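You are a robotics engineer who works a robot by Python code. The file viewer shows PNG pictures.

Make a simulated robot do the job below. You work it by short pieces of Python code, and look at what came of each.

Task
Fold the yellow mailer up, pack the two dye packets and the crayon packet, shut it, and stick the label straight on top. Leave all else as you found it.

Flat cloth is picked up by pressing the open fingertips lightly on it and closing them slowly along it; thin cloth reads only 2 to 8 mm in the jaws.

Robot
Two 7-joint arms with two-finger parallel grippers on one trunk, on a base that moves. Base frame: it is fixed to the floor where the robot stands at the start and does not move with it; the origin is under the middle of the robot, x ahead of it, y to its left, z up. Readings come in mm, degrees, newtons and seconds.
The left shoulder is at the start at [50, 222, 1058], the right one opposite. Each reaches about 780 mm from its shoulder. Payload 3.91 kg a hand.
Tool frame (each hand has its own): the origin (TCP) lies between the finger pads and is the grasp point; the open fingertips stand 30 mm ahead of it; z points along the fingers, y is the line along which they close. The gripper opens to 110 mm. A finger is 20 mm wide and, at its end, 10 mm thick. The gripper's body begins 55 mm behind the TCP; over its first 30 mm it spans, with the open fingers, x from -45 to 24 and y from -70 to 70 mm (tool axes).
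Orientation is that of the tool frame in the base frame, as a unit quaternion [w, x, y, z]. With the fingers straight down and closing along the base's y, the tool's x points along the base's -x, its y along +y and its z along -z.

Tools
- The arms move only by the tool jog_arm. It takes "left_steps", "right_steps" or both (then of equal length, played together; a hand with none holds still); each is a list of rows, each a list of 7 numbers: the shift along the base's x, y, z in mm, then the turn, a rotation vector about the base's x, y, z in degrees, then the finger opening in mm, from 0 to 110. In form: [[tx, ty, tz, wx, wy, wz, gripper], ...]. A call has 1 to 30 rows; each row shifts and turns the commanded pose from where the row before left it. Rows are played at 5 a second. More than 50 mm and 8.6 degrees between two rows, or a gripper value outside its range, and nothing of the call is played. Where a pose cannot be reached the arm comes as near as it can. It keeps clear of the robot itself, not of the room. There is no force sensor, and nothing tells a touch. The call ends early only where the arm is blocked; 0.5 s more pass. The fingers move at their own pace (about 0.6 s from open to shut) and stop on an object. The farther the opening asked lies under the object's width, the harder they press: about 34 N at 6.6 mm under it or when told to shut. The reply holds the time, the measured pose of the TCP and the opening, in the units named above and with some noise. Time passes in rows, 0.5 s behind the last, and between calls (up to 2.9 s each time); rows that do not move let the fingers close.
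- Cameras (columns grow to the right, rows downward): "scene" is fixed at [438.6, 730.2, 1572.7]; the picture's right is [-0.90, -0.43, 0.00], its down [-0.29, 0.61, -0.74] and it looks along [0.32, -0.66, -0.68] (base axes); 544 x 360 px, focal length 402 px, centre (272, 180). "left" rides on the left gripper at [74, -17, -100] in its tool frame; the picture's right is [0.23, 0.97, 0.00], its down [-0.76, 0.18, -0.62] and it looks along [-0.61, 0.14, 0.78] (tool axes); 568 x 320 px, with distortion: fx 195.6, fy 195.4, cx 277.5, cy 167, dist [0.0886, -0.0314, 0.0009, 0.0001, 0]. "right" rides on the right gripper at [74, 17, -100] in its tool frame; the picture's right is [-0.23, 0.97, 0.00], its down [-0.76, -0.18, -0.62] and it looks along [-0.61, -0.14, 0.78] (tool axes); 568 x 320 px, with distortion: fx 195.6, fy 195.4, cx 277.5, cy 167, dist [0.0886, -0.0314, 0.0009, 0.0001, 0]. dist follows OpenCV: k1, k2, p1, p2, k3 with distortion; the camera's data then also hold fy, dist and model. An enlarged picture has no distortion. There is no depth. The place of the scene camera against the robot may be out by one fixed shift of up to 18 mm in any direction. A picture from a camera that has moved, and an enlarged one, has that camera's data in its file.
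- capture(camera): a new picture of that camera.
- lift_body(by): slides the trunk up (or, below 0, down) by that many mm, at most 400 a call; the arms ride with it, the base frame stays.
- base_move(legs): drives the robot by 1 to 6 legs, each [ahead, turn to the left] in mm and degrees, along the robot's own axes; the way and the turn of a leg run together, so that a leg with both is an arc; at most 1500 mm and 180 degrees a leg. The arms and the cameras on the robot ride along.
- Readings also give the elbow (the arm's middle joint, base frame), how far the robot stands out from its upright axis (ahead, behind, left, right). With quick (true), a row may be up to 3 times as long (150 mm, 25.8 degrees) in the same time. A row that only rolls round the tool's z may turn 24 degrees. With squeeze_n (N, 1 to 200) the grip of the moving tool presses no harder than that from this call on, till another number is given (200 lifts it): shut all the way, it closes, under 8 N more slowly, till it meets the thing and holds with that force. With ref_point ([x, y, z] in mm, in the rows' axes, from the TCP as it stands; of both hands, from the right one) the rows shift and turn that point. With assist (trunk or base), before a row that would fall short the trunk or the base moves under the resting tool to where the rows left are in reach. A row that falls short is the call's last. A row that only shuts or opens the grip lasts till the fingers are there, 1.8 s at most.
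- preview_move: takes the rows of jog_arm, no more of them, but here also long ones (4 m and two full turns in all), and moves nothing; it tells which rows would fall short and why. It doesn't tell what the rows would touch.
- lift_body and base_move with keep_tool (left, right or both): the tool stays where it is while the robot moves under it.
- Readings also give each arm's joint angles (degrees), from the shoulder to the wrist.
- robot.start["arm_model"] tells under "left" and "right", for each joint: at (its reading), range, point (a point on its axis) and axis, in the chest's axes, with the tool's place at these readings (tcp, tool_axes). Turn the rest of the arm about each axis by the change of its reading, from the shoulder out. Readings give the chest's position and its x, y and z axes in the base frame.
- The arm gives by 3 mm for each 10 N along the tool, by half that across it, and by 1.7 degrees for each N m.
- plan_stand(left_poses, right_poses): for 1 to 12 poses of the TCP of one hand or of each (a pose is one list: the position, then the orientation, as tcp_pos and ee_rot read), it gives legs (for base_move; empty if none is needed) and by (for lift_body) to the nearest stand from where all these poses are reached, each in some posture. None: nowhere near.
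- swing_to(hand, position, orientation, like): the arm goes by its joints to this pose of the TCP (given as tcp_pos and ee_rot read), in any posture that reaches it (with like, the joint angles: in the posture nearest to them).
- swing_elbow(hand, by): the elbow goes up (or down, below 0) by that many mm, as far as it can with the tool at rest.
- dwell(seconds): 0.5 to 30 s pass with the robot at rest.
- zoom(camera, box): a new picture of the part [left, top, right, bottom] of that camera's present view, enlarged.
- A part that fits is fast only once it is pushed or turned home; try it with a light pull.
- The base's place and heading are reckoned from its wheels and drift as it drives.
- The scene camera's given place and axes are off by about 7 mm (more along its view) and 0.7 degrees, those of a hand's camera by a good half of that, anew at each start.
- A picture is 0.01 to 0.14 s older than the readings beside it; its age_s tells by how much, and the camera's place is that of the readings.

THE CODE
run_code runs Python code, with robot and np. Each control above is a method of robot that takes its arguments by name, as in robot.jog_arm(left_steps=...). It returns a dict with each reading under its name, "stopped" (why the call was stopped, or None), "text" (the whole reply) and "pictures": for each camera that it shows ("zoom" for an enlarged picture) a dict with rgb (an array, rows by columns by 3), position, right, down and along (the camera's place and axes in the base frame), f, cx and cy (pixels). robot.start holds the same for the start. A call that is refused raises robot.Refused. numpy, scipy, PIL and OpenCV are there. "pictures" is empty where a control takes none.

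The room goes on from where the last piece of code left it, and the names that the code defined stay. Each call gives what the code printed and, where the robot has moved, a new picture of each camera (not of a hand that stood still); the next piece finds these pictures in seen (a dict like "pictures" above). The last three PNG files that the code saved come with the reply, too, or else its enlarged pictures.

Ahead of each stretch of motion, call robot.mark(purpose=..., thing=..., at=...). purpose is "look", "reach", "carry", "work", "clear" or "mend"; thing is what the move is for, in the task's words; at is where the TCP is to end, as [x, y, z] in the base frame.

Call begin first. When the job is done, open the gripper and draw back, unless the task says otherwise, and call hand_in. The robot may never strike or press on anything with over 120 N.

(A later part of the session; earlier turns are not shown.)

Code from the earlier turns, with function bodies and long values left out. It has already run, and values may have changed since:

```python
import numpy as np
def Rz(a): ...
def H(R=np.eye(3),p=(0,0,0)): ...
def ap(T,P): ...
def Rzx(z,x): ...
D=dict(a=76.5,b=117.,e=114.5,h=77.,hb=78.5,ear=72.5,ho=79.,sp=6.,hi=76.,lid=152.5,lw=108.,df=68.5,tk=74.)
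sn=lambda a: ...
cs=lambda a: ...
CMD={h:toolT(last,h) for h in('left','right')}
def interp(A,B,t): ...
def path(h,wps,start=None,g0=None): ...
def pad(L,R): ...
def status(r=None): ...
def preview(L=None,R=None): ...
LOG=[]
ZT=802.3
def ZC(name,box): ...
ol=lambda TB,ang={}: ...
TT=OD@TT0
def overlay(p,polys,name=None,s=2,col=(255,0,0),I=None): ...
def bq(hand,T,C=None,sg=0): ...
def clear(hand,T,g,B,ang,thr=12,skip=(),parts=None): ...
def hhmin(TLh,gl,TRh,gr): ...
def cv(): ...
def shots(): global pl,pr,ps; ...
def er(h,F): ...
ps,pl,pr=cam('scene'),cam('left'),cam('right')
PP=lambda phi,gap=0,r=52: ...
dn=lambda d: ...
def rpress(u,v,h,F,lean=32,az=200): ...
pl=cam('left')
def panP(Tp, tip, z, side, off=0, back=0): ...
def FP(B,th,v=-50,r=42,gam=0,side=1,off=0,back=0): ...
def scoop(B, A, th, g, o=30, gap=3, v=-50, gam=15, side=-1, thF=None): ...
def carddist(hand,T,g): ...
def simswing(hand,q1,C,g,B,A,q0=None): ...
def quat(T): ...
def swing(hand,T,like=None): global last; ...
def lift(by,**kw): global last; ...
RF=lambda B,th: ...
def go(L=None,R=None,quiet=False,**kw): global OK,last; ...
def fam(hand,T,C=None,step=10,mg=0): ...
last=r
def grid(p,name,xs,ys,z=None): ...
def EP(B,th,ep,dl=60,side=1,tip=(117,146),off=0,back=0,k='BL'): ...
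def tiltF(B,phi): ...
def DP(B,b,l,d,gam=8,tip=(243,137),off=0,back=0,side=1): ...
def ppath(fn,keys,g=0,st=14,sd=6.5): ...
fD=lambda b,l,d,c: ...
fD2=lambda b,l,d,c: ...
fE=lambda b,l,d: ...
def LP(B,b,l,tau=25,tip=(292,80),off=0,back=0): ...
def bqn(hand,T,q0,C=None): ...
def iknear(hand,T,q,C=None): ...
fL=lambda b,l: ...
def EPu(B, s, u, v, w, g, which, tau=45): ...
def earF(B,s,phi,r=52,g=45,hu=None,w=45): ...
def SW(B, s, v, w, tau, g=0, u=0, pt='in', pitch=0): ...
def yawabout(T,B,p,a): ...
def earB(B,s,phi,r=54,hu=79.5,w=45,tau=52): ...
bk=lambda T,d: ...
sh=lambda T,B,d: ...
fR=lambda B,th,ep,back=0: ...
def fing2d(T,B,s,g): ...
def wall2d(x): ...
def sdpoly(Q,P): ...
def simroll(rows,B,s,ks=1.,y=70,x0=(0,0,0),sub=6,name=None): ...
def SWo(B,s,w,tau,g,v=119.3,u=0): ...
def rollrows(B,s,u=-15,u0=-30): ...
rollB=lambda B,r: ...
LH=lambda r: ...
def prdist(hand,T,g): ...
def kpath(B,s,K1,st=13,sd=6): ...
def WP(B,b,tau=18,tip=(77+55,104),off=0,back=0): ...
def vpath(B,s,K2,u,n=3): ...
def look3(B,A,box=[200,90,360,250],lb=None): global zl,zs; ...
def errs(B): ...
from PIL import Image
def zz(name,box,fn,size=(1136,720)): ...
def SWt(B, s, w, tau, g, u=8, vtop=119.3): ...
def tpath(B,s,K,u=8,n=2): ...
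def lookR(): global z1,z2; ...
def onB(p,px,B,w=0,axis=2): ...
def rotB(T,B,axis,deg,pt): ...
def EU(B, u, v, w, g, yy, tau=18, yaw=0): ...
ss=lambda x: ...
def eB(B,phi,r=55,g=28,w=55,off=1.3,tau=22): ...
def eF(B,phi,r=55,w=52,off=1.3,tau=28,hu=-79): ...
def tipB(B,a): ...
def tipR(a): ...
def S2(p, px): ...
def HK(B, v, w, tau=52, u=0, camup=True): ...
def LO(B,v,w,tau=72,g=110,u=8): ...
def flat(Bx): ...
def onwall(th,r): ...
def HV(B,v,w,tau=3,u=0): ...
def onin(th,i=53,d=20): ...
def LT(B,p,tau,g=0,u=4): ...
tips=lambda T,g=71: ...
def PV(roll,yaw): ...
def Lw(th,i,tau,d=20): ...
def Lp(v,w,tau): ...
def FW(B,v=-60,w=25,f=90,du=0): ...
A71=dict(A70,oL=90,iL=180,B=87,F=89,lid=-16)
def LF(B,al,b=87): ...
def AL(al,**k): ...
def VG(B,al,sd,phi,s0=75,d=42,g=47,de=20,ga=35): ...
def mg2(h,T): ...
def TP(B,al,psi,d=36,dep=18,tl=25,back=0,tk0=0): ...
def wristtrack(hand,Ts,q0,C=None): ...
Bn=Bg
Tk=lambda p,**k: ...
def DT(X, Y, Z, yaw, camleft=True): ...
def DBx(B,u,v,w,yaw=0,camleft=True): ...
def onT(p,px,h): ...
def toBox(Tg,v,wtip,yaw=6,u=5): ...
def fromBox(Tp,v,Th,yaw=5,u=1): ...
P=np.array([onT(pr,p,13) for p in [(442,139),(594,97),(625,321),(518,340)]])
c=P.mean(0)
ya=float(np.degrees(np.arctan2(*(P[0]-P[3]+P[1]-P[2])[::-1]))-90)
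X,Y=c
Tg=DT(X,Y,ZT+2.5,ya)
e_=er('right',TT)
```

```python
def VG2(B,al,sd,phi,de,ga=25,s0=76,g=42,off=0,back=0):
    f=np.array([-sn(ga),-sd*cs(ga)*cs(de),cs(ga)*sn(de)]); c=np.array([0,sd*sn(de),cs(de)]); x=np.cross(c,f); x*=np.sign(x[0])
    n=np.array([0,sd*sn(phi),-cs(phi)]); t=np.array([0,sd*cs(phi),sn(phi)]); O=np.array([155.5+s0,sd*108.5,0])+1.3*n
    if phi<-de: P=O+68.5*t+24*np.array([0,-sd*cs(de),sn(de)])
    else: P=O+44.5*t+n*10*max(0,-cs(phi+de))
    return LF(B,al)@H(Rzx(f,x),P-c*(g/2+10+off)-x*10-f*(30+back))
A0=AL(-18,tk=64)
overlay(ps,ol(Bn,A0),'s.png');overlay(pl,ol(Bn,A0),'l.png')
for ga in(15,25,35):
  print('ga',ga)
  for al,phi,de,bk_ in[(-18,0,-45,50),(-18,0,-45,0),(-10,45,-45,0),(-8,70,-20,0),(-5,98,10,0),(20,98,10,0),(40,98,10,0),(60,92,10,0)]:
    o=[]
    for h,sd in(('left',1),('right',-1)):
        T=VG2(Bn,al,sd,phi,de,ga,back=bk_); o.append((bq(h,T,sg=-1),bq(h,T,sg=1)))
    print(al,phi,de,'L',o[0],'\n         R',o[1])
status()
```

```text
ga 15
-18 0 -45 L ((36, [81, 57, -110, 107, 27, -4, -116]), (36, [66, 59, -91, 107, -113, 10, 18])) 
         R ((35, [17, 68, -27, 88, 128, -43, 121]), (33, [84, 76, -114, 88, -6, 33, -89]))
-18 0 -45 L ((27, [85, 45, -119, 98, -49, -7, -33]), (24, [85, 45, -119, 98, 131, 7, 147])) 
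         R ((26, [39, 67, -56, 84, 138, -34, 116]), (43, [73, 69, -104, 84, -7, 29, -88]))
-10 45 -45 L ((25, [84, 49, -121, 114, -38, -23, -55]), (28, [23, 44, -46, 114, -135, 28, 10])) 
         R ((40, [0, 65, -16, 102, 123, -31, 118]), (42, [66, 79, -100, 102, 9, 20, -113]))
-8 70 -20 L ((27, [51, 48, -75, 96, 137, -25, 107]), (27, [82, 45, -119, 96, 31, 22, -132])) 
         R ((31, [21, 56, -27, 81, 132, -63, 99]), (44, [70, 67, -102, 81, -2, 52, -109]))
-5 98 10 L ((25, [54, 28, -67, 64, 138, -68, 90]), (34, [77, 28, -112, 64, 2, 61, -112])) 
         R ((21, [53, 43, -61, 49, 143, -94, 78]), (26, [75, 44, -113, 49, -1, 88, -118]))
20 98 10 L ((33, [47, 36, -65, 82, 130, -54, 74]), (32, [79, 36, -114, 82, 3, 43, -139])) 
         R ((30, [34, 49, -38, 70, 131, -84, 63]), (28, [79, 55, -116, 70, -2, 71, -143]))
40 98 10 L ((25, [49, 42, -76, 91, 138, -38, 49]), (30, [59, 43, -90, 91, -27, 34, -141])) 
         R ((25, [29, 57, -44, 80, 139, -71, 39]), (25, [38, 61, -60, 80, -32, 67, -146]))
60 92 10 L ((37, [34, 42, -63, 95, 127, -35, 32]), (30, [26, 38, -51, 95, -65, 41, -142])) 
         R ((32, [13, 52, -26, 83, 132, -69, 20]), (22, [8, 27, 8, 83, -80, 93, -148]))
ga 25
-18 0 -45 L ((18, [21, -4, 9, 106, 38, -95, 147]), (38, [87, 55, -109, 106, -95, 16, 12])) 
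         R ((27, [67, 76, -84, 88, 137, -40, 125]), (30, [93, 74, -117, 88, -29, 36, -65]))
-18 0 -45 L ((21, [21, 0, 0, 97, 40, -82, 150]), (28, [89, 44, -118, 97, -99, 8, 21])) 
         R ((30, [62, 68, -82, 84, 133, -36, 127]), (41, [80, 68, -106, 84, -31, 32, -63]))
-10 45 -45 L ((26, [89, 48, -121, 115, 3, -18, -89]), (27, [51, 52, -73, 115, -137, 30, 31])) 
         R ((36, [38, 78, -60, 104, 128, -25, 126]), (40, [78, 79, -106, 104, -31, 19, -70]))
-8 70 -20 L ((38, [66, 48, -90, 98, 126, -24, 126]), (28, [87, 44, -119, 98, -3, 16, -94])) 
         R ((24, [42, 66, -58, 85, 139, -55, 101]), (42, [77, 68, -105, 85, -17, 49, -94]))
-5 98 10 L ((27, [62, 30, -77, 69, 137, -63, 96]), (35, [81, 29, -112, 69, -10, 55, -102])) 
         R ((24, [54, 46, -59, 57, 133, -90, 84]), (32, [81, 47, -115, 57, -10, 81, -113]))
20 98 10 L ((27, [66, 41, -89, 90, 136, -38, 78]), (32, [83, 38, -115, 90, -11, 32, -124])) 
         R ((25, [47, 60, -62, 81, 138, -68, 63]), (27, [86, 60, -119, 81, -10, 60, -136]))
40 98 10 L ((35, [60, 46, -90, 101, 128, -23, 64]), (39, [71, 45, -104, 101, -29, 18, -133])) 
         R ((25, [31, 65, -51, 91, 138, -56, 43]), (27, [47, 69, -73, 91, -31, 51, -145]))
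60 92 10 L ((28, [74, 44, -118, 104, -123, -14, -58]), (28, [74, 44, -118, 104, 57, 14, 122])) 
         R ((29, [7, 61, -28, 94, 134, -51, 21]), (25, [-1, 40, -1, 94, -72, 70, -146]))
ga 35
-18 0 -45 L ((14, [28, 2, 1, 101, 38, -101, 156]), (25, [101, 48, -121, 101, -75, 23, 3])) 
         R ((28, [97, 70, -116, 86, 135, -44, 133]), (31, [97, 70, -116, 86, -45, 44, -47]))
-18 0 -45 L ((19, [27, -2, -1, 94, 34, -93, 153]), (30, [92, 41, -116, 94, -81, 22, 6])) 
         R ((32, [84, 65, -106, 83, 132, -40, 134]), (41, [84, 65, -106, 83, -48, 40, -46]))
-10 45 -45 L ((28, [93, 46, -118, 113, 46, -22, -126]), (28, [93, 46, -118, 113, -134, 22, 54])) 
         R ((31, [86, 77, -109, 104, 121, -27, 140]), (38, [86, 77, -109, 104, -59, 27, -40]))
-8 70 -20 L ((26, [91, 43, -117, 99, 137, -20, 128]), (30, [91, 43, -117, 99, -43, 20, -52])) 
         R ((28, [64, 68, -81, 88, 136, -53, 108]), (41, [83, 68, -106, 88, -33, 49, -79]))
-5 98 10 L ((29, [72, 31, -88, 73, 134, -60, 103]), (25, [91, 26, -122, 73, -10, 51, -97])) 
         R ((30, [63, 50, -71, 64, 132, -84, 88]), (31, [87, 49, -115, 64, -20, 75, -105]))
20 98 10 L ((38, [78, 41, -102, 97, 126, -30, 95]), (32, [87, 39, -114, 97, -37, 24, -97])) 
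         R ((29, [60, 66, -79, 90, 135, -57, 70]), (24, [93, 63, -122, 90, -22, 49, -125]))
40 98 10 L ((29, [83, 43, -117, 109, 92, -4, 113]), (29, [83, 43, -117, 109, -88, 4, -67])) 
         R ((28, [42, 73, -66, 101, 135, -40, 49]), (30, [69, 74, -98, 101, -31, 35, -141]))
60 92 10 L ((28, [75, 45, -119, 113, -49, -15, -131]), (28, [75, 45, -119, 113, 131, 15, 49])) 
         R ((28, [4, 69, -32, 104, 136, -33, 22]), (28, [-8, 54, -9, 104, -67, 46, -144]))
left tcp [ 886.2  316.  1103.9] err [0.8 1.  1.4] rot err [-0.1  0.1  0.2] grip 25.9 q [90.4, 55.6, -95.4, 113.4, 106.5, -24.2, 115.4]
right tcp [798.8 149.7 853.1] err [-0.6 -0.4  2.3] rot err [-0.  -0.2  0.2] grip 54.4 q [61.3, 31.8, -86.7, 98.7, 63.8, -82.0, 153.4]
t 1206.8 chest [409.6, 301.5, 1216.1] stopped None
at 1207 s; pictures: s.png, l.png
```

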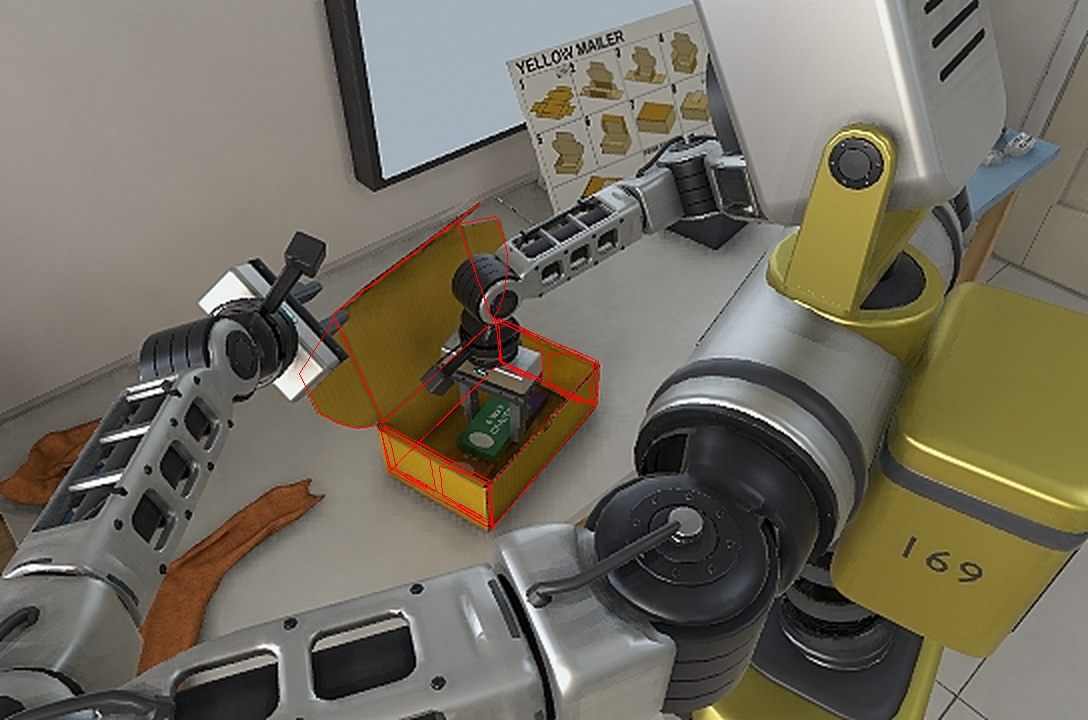

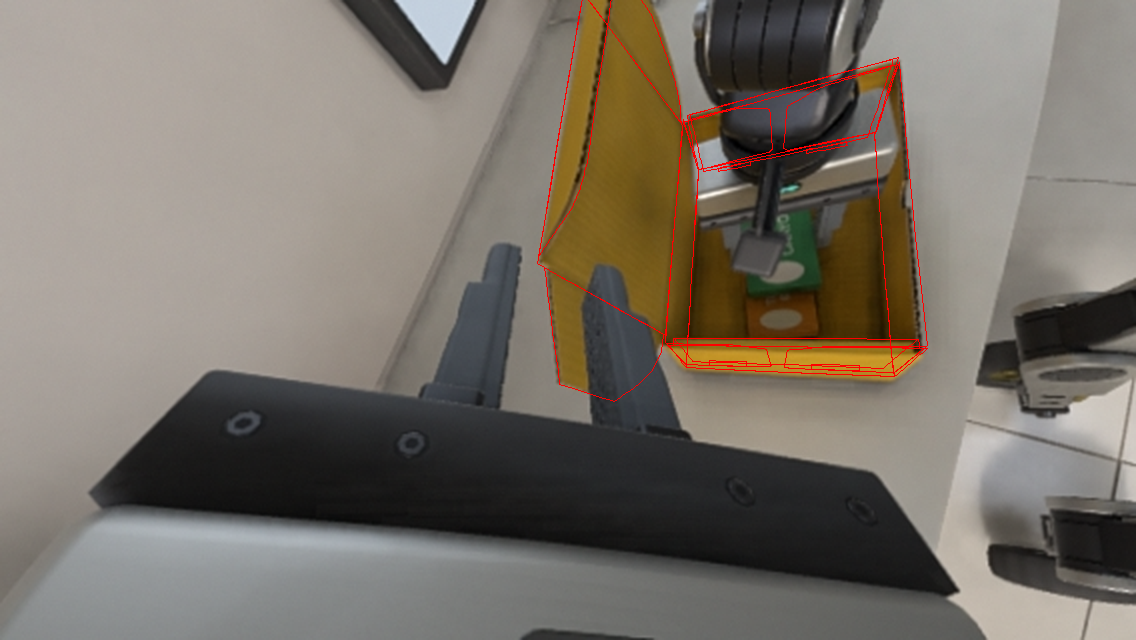

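```python
KF=[(-18,0,-45,50),(-18,0,-45,0),(-14,20,-45,0),(-10,45,-42,0),(-8,70,-20,0),(-6,85,-5,0),(-5,98,10,0),(20,98,10,0),(40,98,10,0),(60,92,10,0)]
for ga in(0,8,15):
    print('ga',ga)
    for h,sd in(('left',1),('right',-1)):
        Ts=[VG2(Bn,al,sd,phi,de,ga,back=b) for al,phi,de,b in KF]
        wristtrack(h,[interp(CMD[h],Ts[0],s) for s in(.25,.5,.75)]+Ts,last[h+'_joint angles'])
print([ (k,robot.start['arm_model']['left'][k]) for k in robot.start['arm_model']['left'] if k!='joints'][:1])
print([j['range'] for j in robot.start['arm_model']['left']['joints']] if 'joints' in robot.start['arm_model']['left'] else robot.start['arm_model']['left'])
for r in LOG[-25:]: print(round(r['t']),np.round(r['left_joint angles']).astype(int).tolist(),np.round(r['right_joint angles']).astype(int).tolist())
```

```text
ga 0
30 [81, 58, -95, 113, 109, -14, 120] 32 [66, 60, -87, 111, 113, -8, 122] 35 [46, 58, -72, 108, 114, -5, 127] 39 [30, 54, -59, 104, 119, -3, 127] 17 [34, 44, -59, 96, 89, -5, 154] 3 [25, 45, -52, 102, 69, -5, 168] 9 [25, 47, -57, 106, 71, 1, 162] 27 [26, 37, -46, 90, 136, -36, 92] 27 [33, 29, -46, 74, 136, -57, 88] 31 [42, 18, -45, 54, 133, -80, 84] 36 [36, 23, -43, 66, 127, -74, 65] 40 [31, 25, -42, 73, 123, -70, 47] 43 [27, 26, -42, 77, 120, -66, 28] 
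20 [63, 52, -87, 105, 75, -58, 151] 38 [63, 66, -90, 103, 101, -35, 134] 6 [62, 74, -93, 95, 158, -27, 88] 5 [9, 66, -27, 85, 159, -38, 89] 20 [15, 56, -28, 81, 144, -37, 99] 16 [6, 57, -20, 88, 147, -35, 92] 12 [-1, 57, -16, 93, 151, -36, 85] 18 [17, 50, -24, 74, 145, -67, 86] 25 [29, 41, -27, 58, 138, -88, 84] 5 [44, 30, -30, 34, 128, -109, 78] 12 [34, 35, -27, 51, 128, -102, 58] 18 [28, 39, -27, 60, 128, -97, 38] 21 [23, 40, -24, 63, 126, -93, 17] 
ga 8
30 [89, 58, -102, 113, 109, -14, 123] 32 [82, 59, -103, 112, 108, -6, 134] 16 [82, 58, -110, 110, 99, 4, 156] 14 [75, 58, -110, 107, 110, 9, 157] 14 [76, 47, -111, 98, 113, 11, 158] 27 [75, 50, -112, 105, 121, 17, 145] 29 [73, 51, -113, 110, 117, 21, 143] 5 [48, 47, -76, 93, 158, -25, 84] 11 [50, 38, -72, 79, 153, -47, 84] 11 [55, 27, -74, 59, 152, -68, 80] 17 [51, 34, -73, 75, 147, -56, 60] 20 [46, 38, -72, 83, 143, -48, 42] 20 [42, 40, -71, 87, 144, -42, 19] 
19 [64, 51, -87, 104, 75, -60, 152] 32 [66, 65, -90, 103, 97, -40, 139] 23 [68, 74, -96, 96, 141, -29, 107] 4 [26, 74, -48, 87, 160, -35, 95] 13 [32, 65, -51, 83, 151, -33, 101] 2 [25, 70, -49, 91, 162, -28, 89] 4 [9, 69, -33, 97, 159, -30, 85] 16 [23, 58, -36, 78, 148, -61, 88] 23 [34, 48, -38, 63, 141, -82, 85] 12 [45, 36, -40, 43, 132, -102, 80] 24 [36, 45, -40, 62, 135, -90, 58] 27 [29, 50, -39, 71, 137, -82, 38] 26 [21, 51, -35, 74, 137, -77, 15] 
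ga 15
30 [90, 57, -102, 113, 105, -16, 129] 26 [90, 57, -110, 112, 101, -8, 146] 23 [96, 55, -124, 110, 116, 3, 147] 23 [91, 54, -123, 107, 128, 6, 148] 17 [87, 45, -122, 98, 125, 8, 154] 23 [87, 47, -124, 106, 135, 15, 139] 22 [86, 48, -124, 112, 131, 20, 137] 0 [64, 48, -93, 96, 164, -20, 87] 0 [65, 41, -93, 82, 164, -40, 82] 2 [66, 30, -92, 64, 162, -62, 79] 7 [65, 38, -92, 82, 157, -45, 58] 7 [61, 43, -92, 91, 157, -33, 37] 7 [51, 45, -87, 95, 157, -26, 12] 
19 [64, 50, -87, 104, 75, -63, 153] 28 [61, 64, -81, 103, 92, -47, 144] 40 [63, 73, -85, 97, 123, -35, 124] 0 [66, 77, -92, 88, 164, -33, 99] 2 [62, 69, -89, 84, 161, -30, 100] 6 [45, 74, -71, 93, 158, -26, 98] 0 [34, 77, -61, 99, 163, -25, 88] 8 [41, 66, -62, 81, 156, -55, 86] 15 [45, 55, -59, 67, 148, -75, 84] 20 [51, 42, -56, 49, 139, -95, 79] 20 [43, 54, -57, 70, 143, -78, 57] 17 [36, 60, -56, 80, 146, -68, 35] 10 [31, 63, -58, 83, 154, -60, 7] 
[('at', [3.19, 99.57, 9.64, 111.38, 103.72, -98.29, 22.96])]
{'at': [3.19, 99.57, 9.64, 111.38, 103.72, -98.29, 22.96], 'range': [[-66.0, 170.0], [-23.0, 147.0], [-147.0, 147.0], [2.0, 144.0], [-164.0, 164.0], [-115.0, 115.0], [-172.0, 172.0]], 'point': [[50.0, 157.8, 0.0], [50.0, 222.2, 0.0], [49.2, 310.3, 14.8], [66.7, 515.1, 53.8], [157.7, 497.8, 71.8], [336.2, 422.3, 100.0], [336.2, 422.3, 45.0]], 'axis': [[0.0, -1.0, 0.0], [0.9984, 0.0, 0.0557], [0.0093, -0.9861, -0.1659], [0.2214, 0.1638, -0.9613], [-0.9114, 0.3853, -0.1442], [-0.3894, -0.9211, 0.0001], [0.0, 0.0001, 1.0]], 'slides': [False, False, False, False, False, False, False], 'tcp': [336.2, 422.3, -90.0], 'tool_axes': [[-1.0, -0.0008, 0.0], [-0.0008, 1.0, -0.0001], [0.0, -0.0001, -1.0]]}
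1134 [49, 27, -83, 87, 132, -26, 4] [65, 46, -83, 108, 71, -81, 150]
1138 [43, 36, -77, 89, 134, -34, -2] [60, 84, -79, 120, 77, -76, 127]
1141 [41, 46, -72, 85, 138, -47, -10] [56, 67, -86, 122, 63, -74, 148]
1144 [45, 36, -78, 87, 133, -36, 0] [56, 67, -86, 122, 63, -74, 148]
1144 [46, 34, -79, 87, 131, -34, 2] [56, 67, -86, 122, 63, -74, 148]
1146 [48, 30, -81, 85, 132, -32, 2] [56, 67, -86, 122, 63, -74, 148]
1148 [90, 13, -124, 91, 107, -22, 64] [56, 67, -86, 121, 63, -74, 148]
1150 [84, -15, -124, 62, 99, -66, 77] [57, 67, -88, 121, 63, -73, 148]
1152 [84, -6, -118, 73, 92, -62, 79] [58, 68, -87, 122, 63, -74, 149]
1153 [82, -6, -118, 71, 91, -62, 78] [57, 67, -87, 122, 64, -74, 149]
1156 [89, -3, -115, 78, 94, -66, 80] [57, 67, -88, 122, 63, -73, 149]
1160 [88, 22, -88, 50, 142, -78, 121] [58, 53, -88, 122, 60, -81, 162]
1165 [28, 34, -54, 102, -4, 7, 127] [58, 52, -88, 121, 60, -81, 162]
1170 [90, 56, -95, 113, 106, -24, 115] [58, 114, -95, 114, 88, -53, 91]
1173 [90, 56, -95, 113, 106, -24, 115] [54, 103, -103, 106, 83, -42, 96]
1177 [91, 56, -95, 114, 107, -24, 116] [61, 24, -89, 93, 63, -81, 157]
1182 [90, 56, -95, 113, 106, -24, 115] [62, 104, -104, 66, 116, -56, 47]
1185 [90, 56, -95, 113, 106, -24, 115] [60, 95, -117, 60, 130, -46, 40]
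1190 [91, 56, -95, 114, 107, -24, 116] [59, 38, -86, 100, 63, -79, 148]
1194 [91, 56, -95, 114, 107, -24, 116] [56, 98, -87, 87, 96, -60, 90]
1198 [91, 56, -95, 114, 107, -24, 116] [52, 92, -90, 81, 98, -51, 90]
1200 [91, 56, -95, 114, 107, -24, 116] [52, 94, -86, 95, 89, -56, 117]
1201 [91, 56, -95, 114, 107, -24, 116] [49, 90, -88, 92, 89, -52, 116]
1203 [91, 56, -95, 114, 107, -24, 116] [49, 90, -88, 91, 89, -52, 116]
1207 [90, 56, -95, 113, 106, -24, 115] [61, 32, -87, 99, 64, -82, 153]
at 1207 s; pictures: none, as the robot has not moved
```

```python
GA={'left':5,'right':10}; DE0=-40; GV=42
def VV(h,al,phi,de,**k): return VG2(Bn,al,1 if h=='left' else -1,phi,de,**dict(dict(ga=GA[h],g=GV),**k))
def TB(B,tip,tilt,yaw):   # fingers down tilted toward +v by tilt, yawed about w; camera on the +v/up side
    R=Rz(yaw)@Rzx(np.array([0,sn(tilt),-cs(tilt)]),np.array([0,cs(tilt),sn(tilt)]))
    return B@H(R,np.array(tip,float)-30*R[:,2])
Bi=np.linalg.inv(Bn)
for h in('left','right'):
    for T in(CMD[h],VV(h,-18,0,DE0,back=45,off=5)):
        M=Bi@T; print(h,ap(M,(0,0,30)).round(),M[:3,2].round(2),M[:3,0].round(2))
T0=CMD['right']
R1=[(T0,64)]+path('right',[(TB(Bn,(1,0,42),0,5),64,24),(TB(Bn,(-2,-8,85),16,3),58,30),(TB(Bn,(-2,-35,108),38,-4),50,36)],g0=64)
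PR=VV('right',-18,0,DE0,back=30,off=6); PL=VV('left',-18,0,DE0,back=30,off=6)
R2=path('right',[(TB(Bn,(15,-150,135),60,-24),GV,45),(interp(TB(Bn,(30,-225,150),66,-40),sh(PR,Bn,[-35,-25,0]),0.8),GV,42),(PR,GV,25)],start=R1[-1][0],g0=50)
L1=path('left',[(sh(interp(CMD['left'],PL,0.5),Bn,[-5,30,10]),34,30),(sh(PL,Bn,[-15,18,5]),GV,28),(PL,GV,14)])
print(len(R1),len(R2),len(L1))
for T,g in R1+R2: print(ap(Bi@T,(0,0,30)).round(),round(g),clear('right',T,g,Bn,A0,15),round(carddist('right',T,g)))
for T,g in L1: print(ap(Bi@T,(0,0,30)).round(),round(g),clear('left',T,g,Bn,A0,15))
def FP(h,keys): return ppath(lambda *a:VV(h,*a[:3],off=a[3],back=a[4]),keys,GV,st=12,sd=7.5)
KK=[(-18,0,DE0,6,30),(-18,0,DE0,3,0),(-14,15,DE0,0,0),(-10,40,DE0,0,0),(-8,70,-18,0,0),(-5,98,10,0,0),(40,98,10,0,0)]
preview(L1+FP('left',KK),R1+R2+FP('right',KK))
print([round(hhmin(a[0],a[1],b[0],b[1])) for a,b in zip(*pad(L1,R1+R2)[:2])])
```

```text
left [ 76. 150. 286.] [ 0.4 -0.8 -0.5] [-0.5 -0.6  0.6]
left [117. 217. 140.] [ 0.6 -0.8 -0.3] [ 0.4 -0.1  0.9]
right [ 1. -0. 18.] [ 0.  0. -1.] [-0.1  1.   0. ]
right [ 118. -217.  144.] [ 0.6  0.8 -0.4] [0.4 0.1 0.9]
8 10 12
[ 1. -0. 18.] 64 [('body', 'lid', 14)] 393
[ 1. -0. 42.] 64 [] 400
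[-0. -3. 56.] 62 [] 393
[-1. -5. 70.] 60 [] 386
[-2. -8. 85.] 58 [] 380
[ -2. -17.  92.] 55 [] 361
[ -2. -26. 100.] 53 [] 342
[ -2. -35. 108.] 50 [] 323
[  2. -63. 114.] 48 [] 293
[  6. -92. 121.] 46 [] 266
[  11. -121.  128.] 44 [] 244
[  15. -150.  135.] 42 [] 225
[  37. -176.  137.] 42 [] 199
[  58. -203.  139.] 42 [] 174
[  80. -230.  141.] 42 [] 152
[  95. -222.  140.] 42 [] 145
[ 111. -214.  139.] 42 [] 139
[ 127. -206.  139.] 42 [('f-', 'dR', 8)] 134
[ 80. 161. 273.] 28 []
[ 84. 173. 260.] 29 []
[ 88. 184. 248.] 31 []
[ 92. 196. 235.] 32 []
[ 96. 207. 222.] 34 []
[ 99. 210. 206.] 36 []
[102. 214. 190.] 37 []
[105. 217. 173.] 39 []
[108. 220. 157.] 40 []
[111. 224. 141.] 42 []
[119. 215. 138.] 42 []
[126. 206. 136.] 42 [('f+', 'dL', 10)]
preview 40 rows: every row is in reach
[108, 92, 101, 123, 145, 177, 212, 242, 270, 301, 320, 339, 355, 375, 397, 387, 379, 370]
at 1207 s; pictures: scene
```

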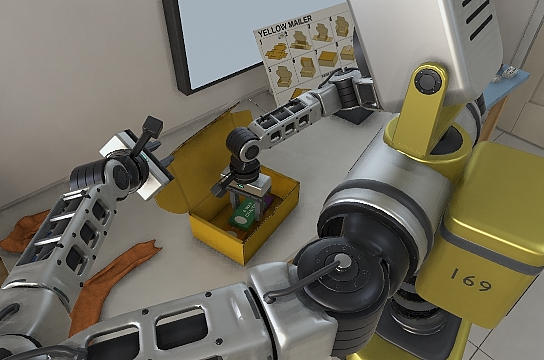

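```python
R1=[(T,64 if i<4 else GV) for i,(T,g) in enumerate(R1)]; R2=[(T,GV) for T,g in R2]; L1=[(T,GV) for T,g in L1]
robot.mark(purpose='clear',thing='crayon packet',at=R1[-1][0][:3,3].round().tolist())
go(None,R1,squeeze_n=200)
shots(); zz('right',[150,0,450,110],'z.png')
```

```text
left tcp [ 886.5  316.2 1103.7] err [1.1 1.2 1.2] rot err [-0.2  0.2  0.3] grip 25.9 q [90.5, 55.6, -95.3, 113.4, 106.6, -24.4, 115.5]
right tcp [789.9  97.  934.2] err [ 1.6 -0.7 -0.1] rot err [-0.1  0.   0.1] grip 42.1 q [51.3, 60.1, -67.8, 109.6, 95.9, -56.7, 131.9]
t 1208.9 chest [409.2, 301.8, 1215.4] stopped None
at 1209 s; pictures: scene, right, l.png, r.png, z.png
```

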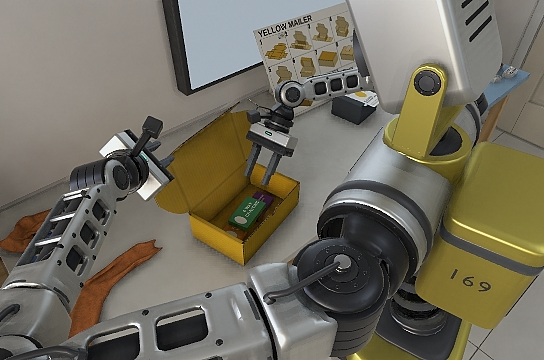

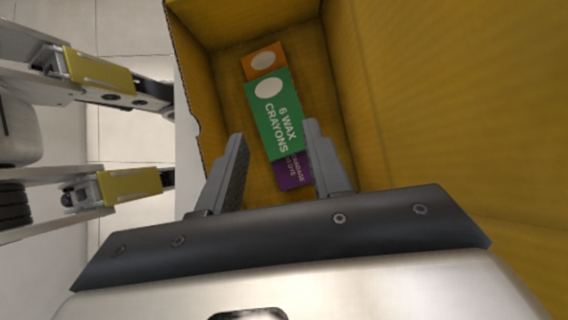

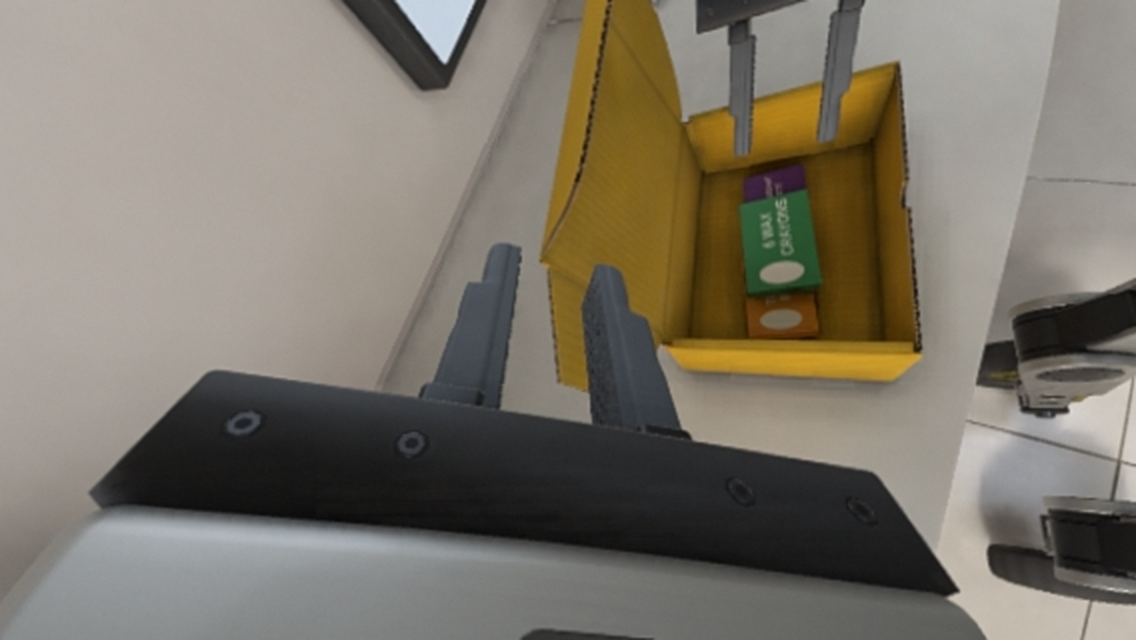

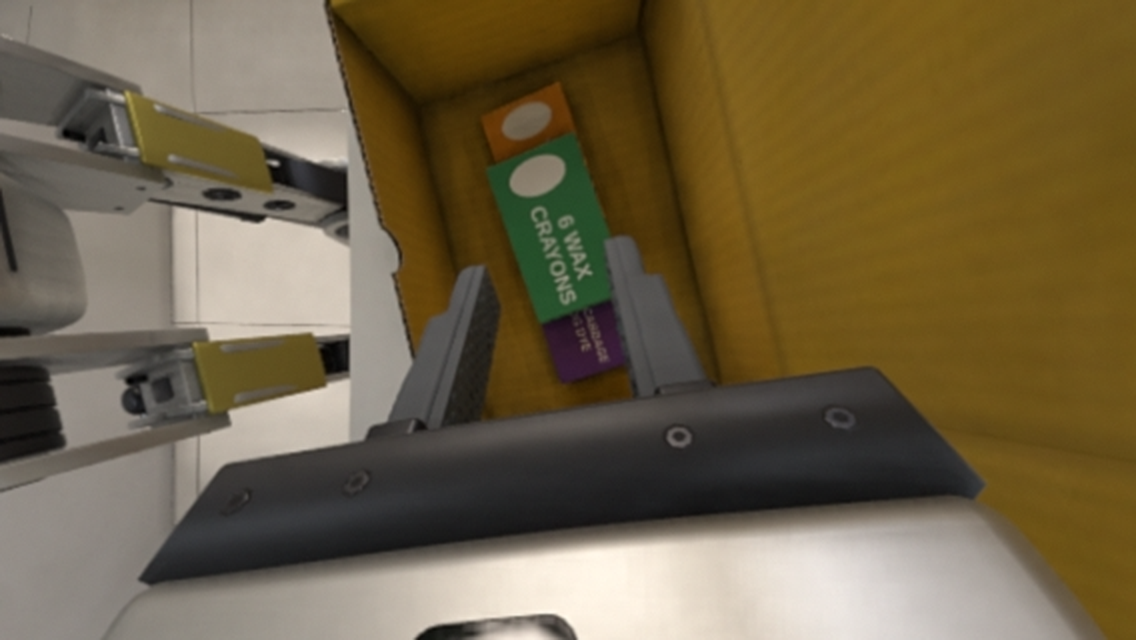

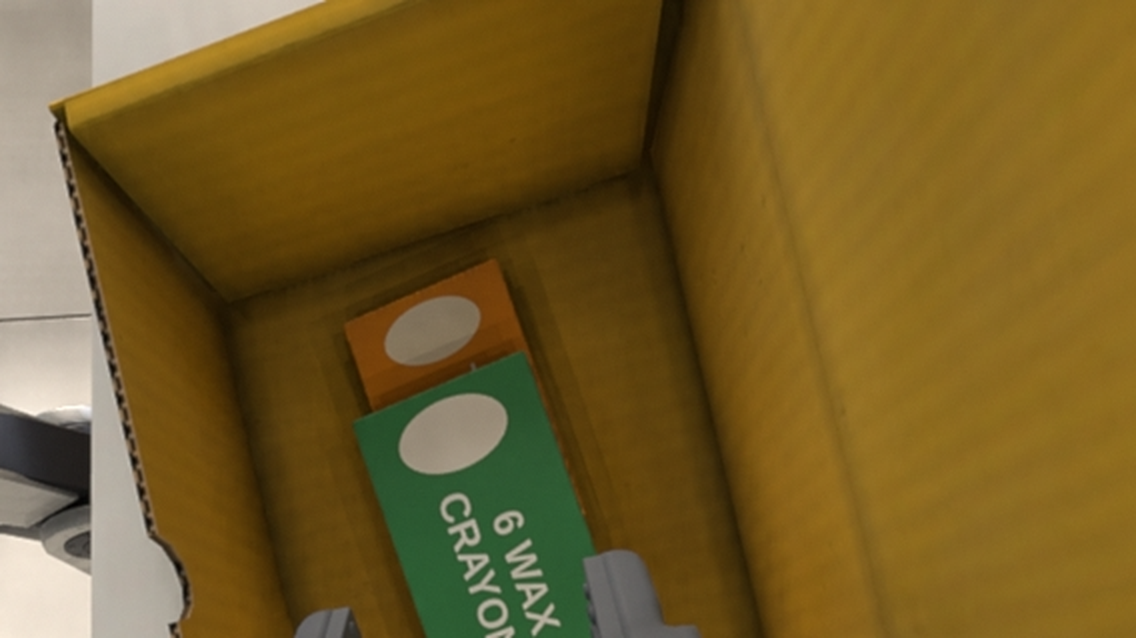

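```python
def enh(p,fn,gam=0.6,size=(1136,720)):
    a=p['rgb'].astype(float); lo,hi=np.percentile(a[...,0],[0.5,99.5]); g=np.clip((a[...,0]-lo)/(hi-lo),0,1)**gam
    im=Image.fromarray((g*255).astype(np.uint8)); s=min(size[0]/im.width,size[1]/im.height); im.resize((int(im.width*s),int(im.height*s)),Image.LANCZOS).save(fn)
pz=ZC('right',[205,8,325,62]); enh(pz,'z.png'); print(pz['rgb'].shape)
overlay(pz,ol(Bn,A0),'z2.png',s=2)
pz2=ZC('left',[335,55,455,100]); enh(pz2,'z3.png')
```

```text
(319, 568, 3)
at 1209 s; pictures: z.png, z2.png, z3.png
```

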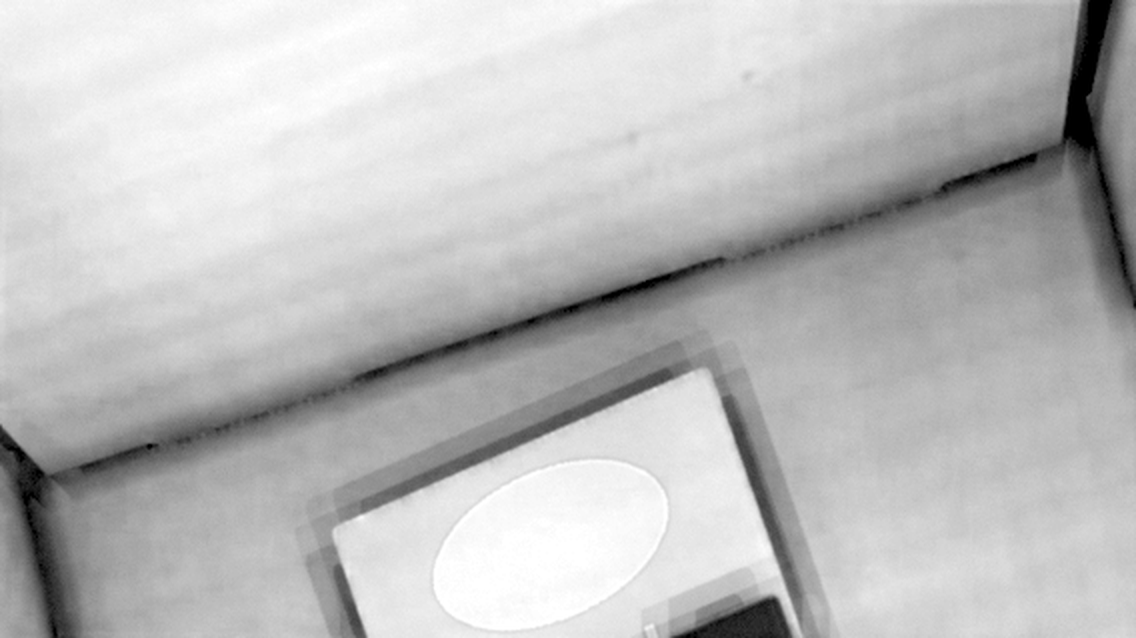

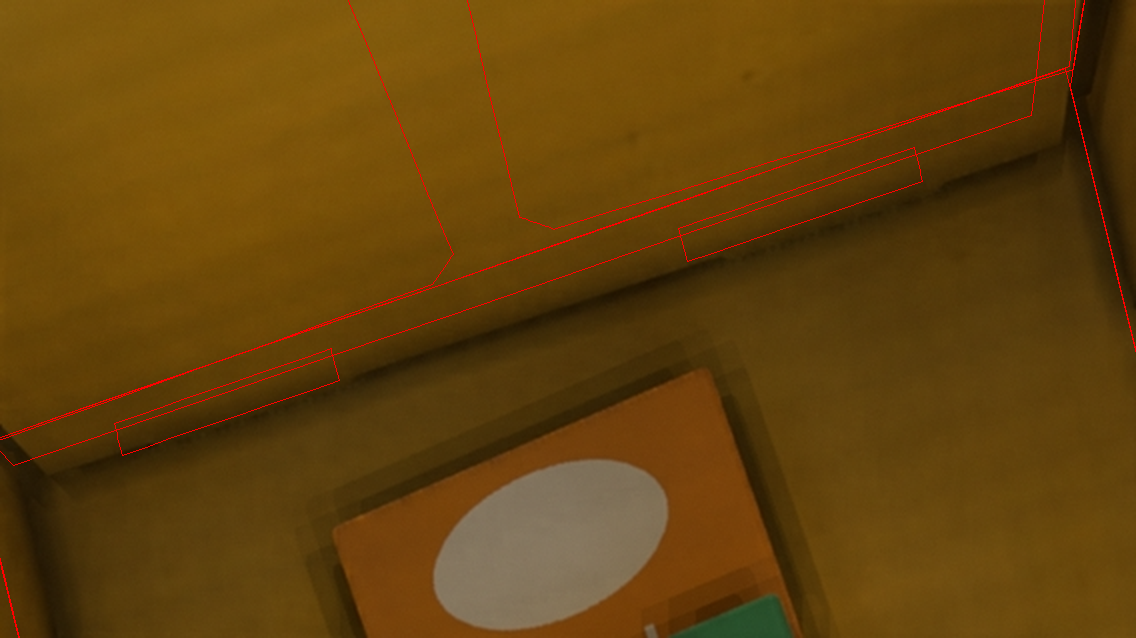

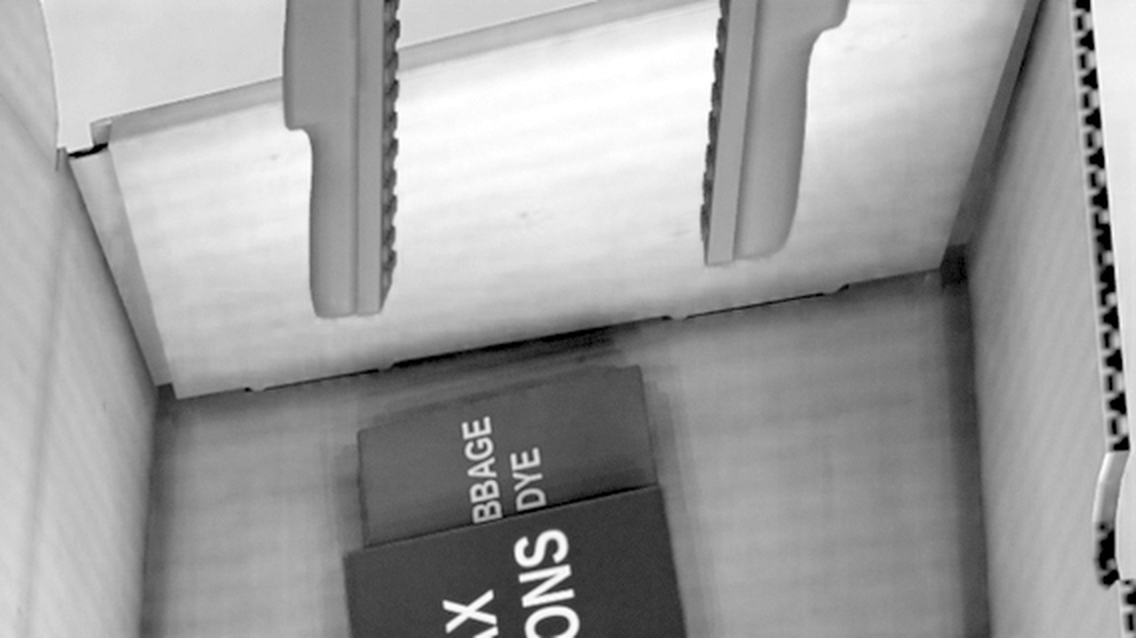

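```python
pz3=ZC('right',[272,14,328,44]); enh(pz3,'z.png',0.8)
pz4=ZC('right',[205,32,261,62]); enh(pz4,'z2.png',0.8)
for n,px in dict(tabs0=(157,447),tabs1=(355,382),tabs2=(725,262),tabs3=(945,192),c0=(50,474),c1=(1063,143)).items(): print(n,onB(pz,np.array(px)/2,Bn,1.3).round(1))
pz5=ZC('right',[150,0,450,110]); 
for n,px in dict(topF=(70,128),topB=(560,0)).items(): print(n,onB(pz5,np.array(px)/2,Bn,80).round(1))
```

```text
tabs0 [-51.2 108.9   1.3]
tabs1 [-22.4 108.6   1.3]
tabs2 [ 29.3 107.8   1.3]
tabs3 [ 58.7 107.2   1.3]
c0 [-66.9 110.2   1.3]
c1 [ 74.4 108.2   1.3]
topF [-69.1 110.6  80. ]
topB [48.5 98.  80. ]
at 1209 s; pictures: z.png, z2.png
```

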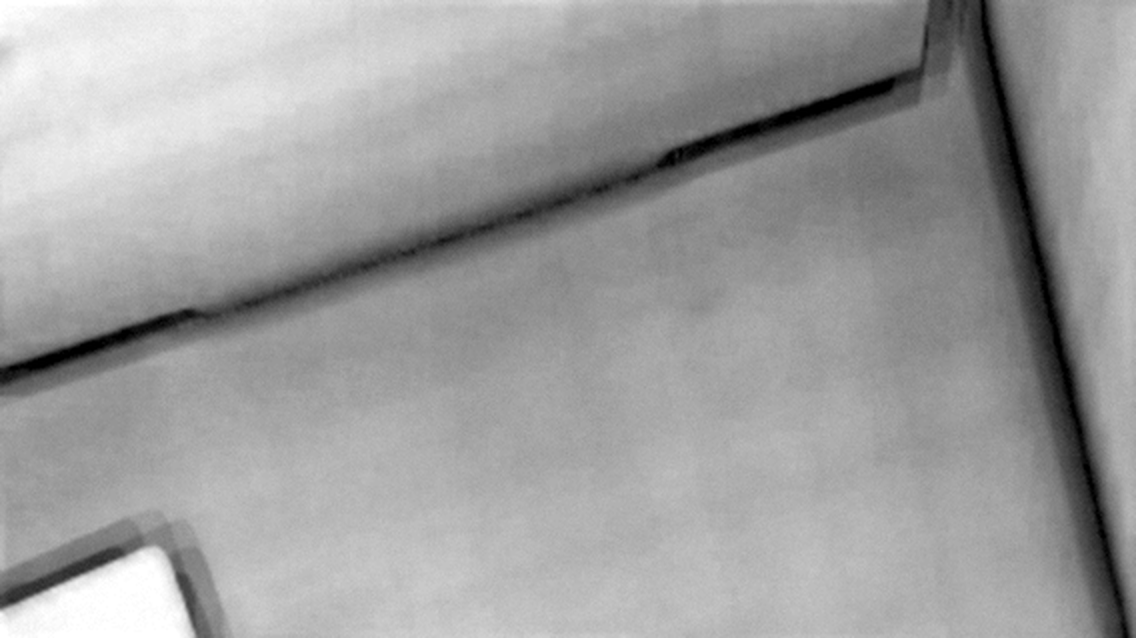

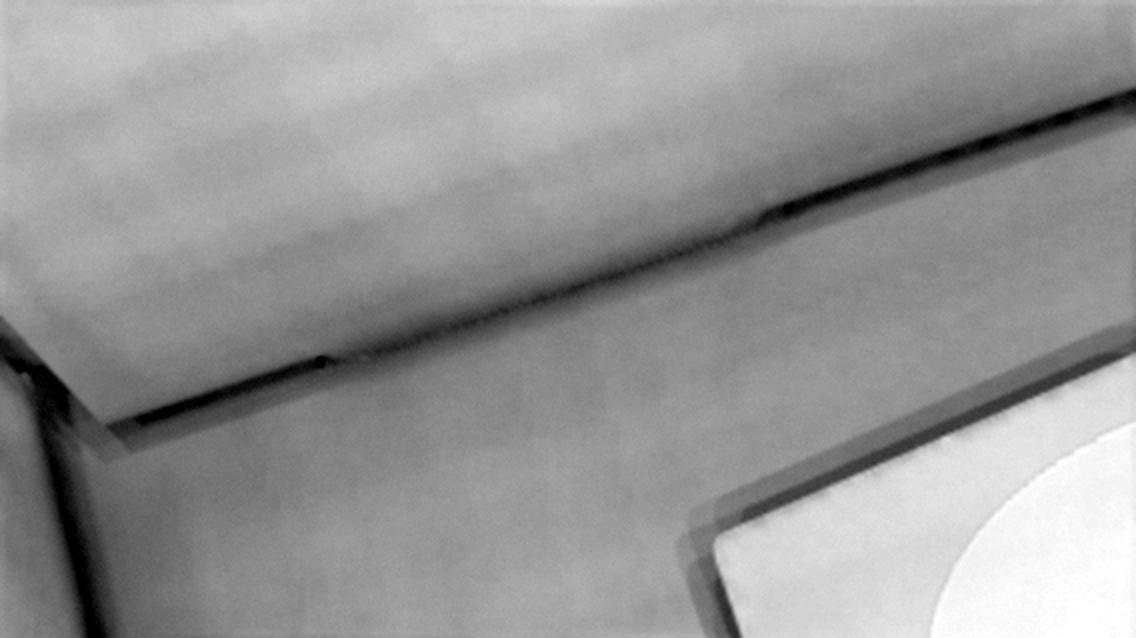

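```python
for r in LOG:
    for l in r['text'].split('\n'):
        if 'click' in l.lower() or 'heard' in l.lower() or 'sound' in l.lower(): print(round(r['t']),l[:200])
print(LOG[-1]['text'])
pz6=ZC('left',[345,72,400,100]); enh(pz6,'z.png',0.8)
pz7=ZC('right',[225,22,261,48]); enh(pz7,'z2.png',0.8)
```

```text
t: 1208.9
left_tcp_pos: [886.5, 316.2, 1103.7]
left_ee_rot: [-0.131, -0.448, 0.728, -0.502]
left_gripper_width: 25.9
left_joint angles: [90.5, 55.6, -95.3, 113.4, 106.6, -24.4, 115.5]
left_elbow: [698.8, 728.6, 1216.9]
right_tcp_pos: [789.9, 97.0, 934.2]
right_ee_rot: [-0.206, 0.731, 0.6, 0.251]
right_gripper_width: 42.1
right_joint angles: [51.3, 60.1, -67.8, 109.6, 95.9, -56.7, 131.9]
right_elbow: [537.1, -186.5, 1117.6]
right joints allow a turn about the tool's z of: [40.0, -300.0]
trunk travel left (down, up): [-457.0, 25.0]
robot x, y, heading: [404.3, 305.1, -6.8]
stands out: [508.0, 293.0, 520.0, 540.0]
chest position: [409.2, 301.8, 1215.4]
chest axes: [[0.993, -0.1177, -0.0001], [0.1177, 0.993, -0.0001], [0.0001, 0.0001, 1.0]]
at 1209 s; pictures: z.png, z2.png
```

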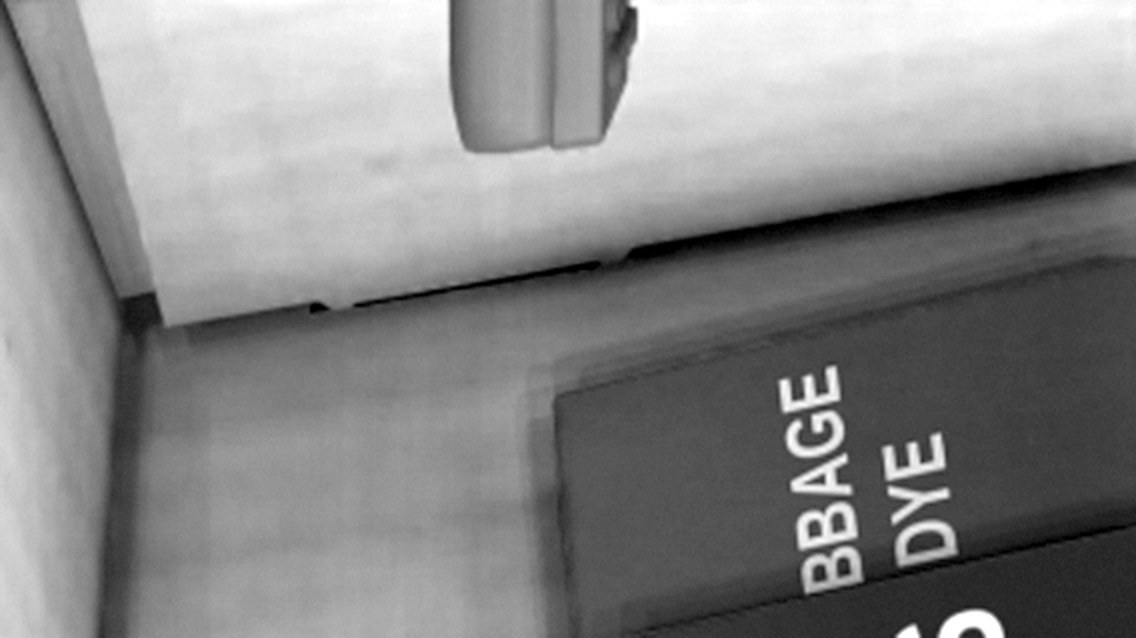

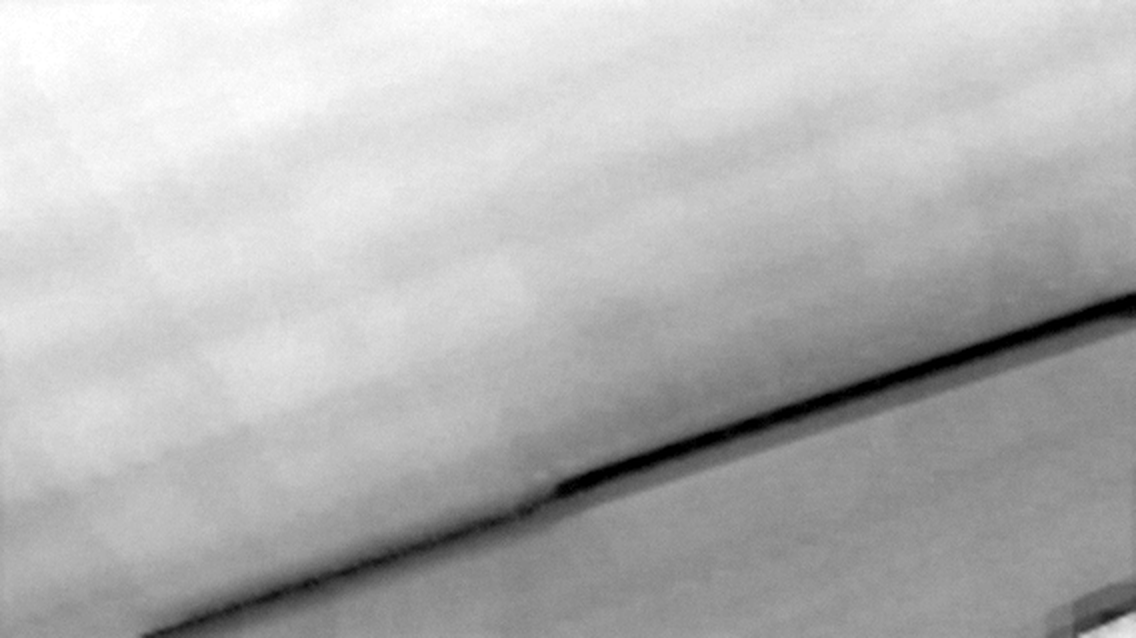

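```python
robot.mark(purpose='reach',thing='dust flaps of the yellow mailer',at=PR[:3,3].round().tolist())
go(L1,R2)
shots()
overlay(ps,ol(Bn,A0),'s.png');overlay(pl,ol(Bn,A0),'l.png');overlay(pr,ol(Bn,A0),'r.png')
```

```text
left tcp [936.5 363.3 947.8] err [ 0.9 -0.   0.9] rot err [ 0.1  0.1 -0.1] grip 41.7 q [45.9, 52.5, -72.1, 96.5, 139.7, -9.6, 113.9]
right tcp [880.4 -92.  951.5] err [ 1.6 -1.  -0.5] rot err [0. 0. 0.] grip 42.1 q [29.1, 64.2, -42.3, 77.1, 144.3, -46.5, 104.6]
t 1211.7 chest [408.1, 302.2, 1215.6] stopped None
at 1212 s; pictures: scene, right, left, s.png, l.png, r.png
```

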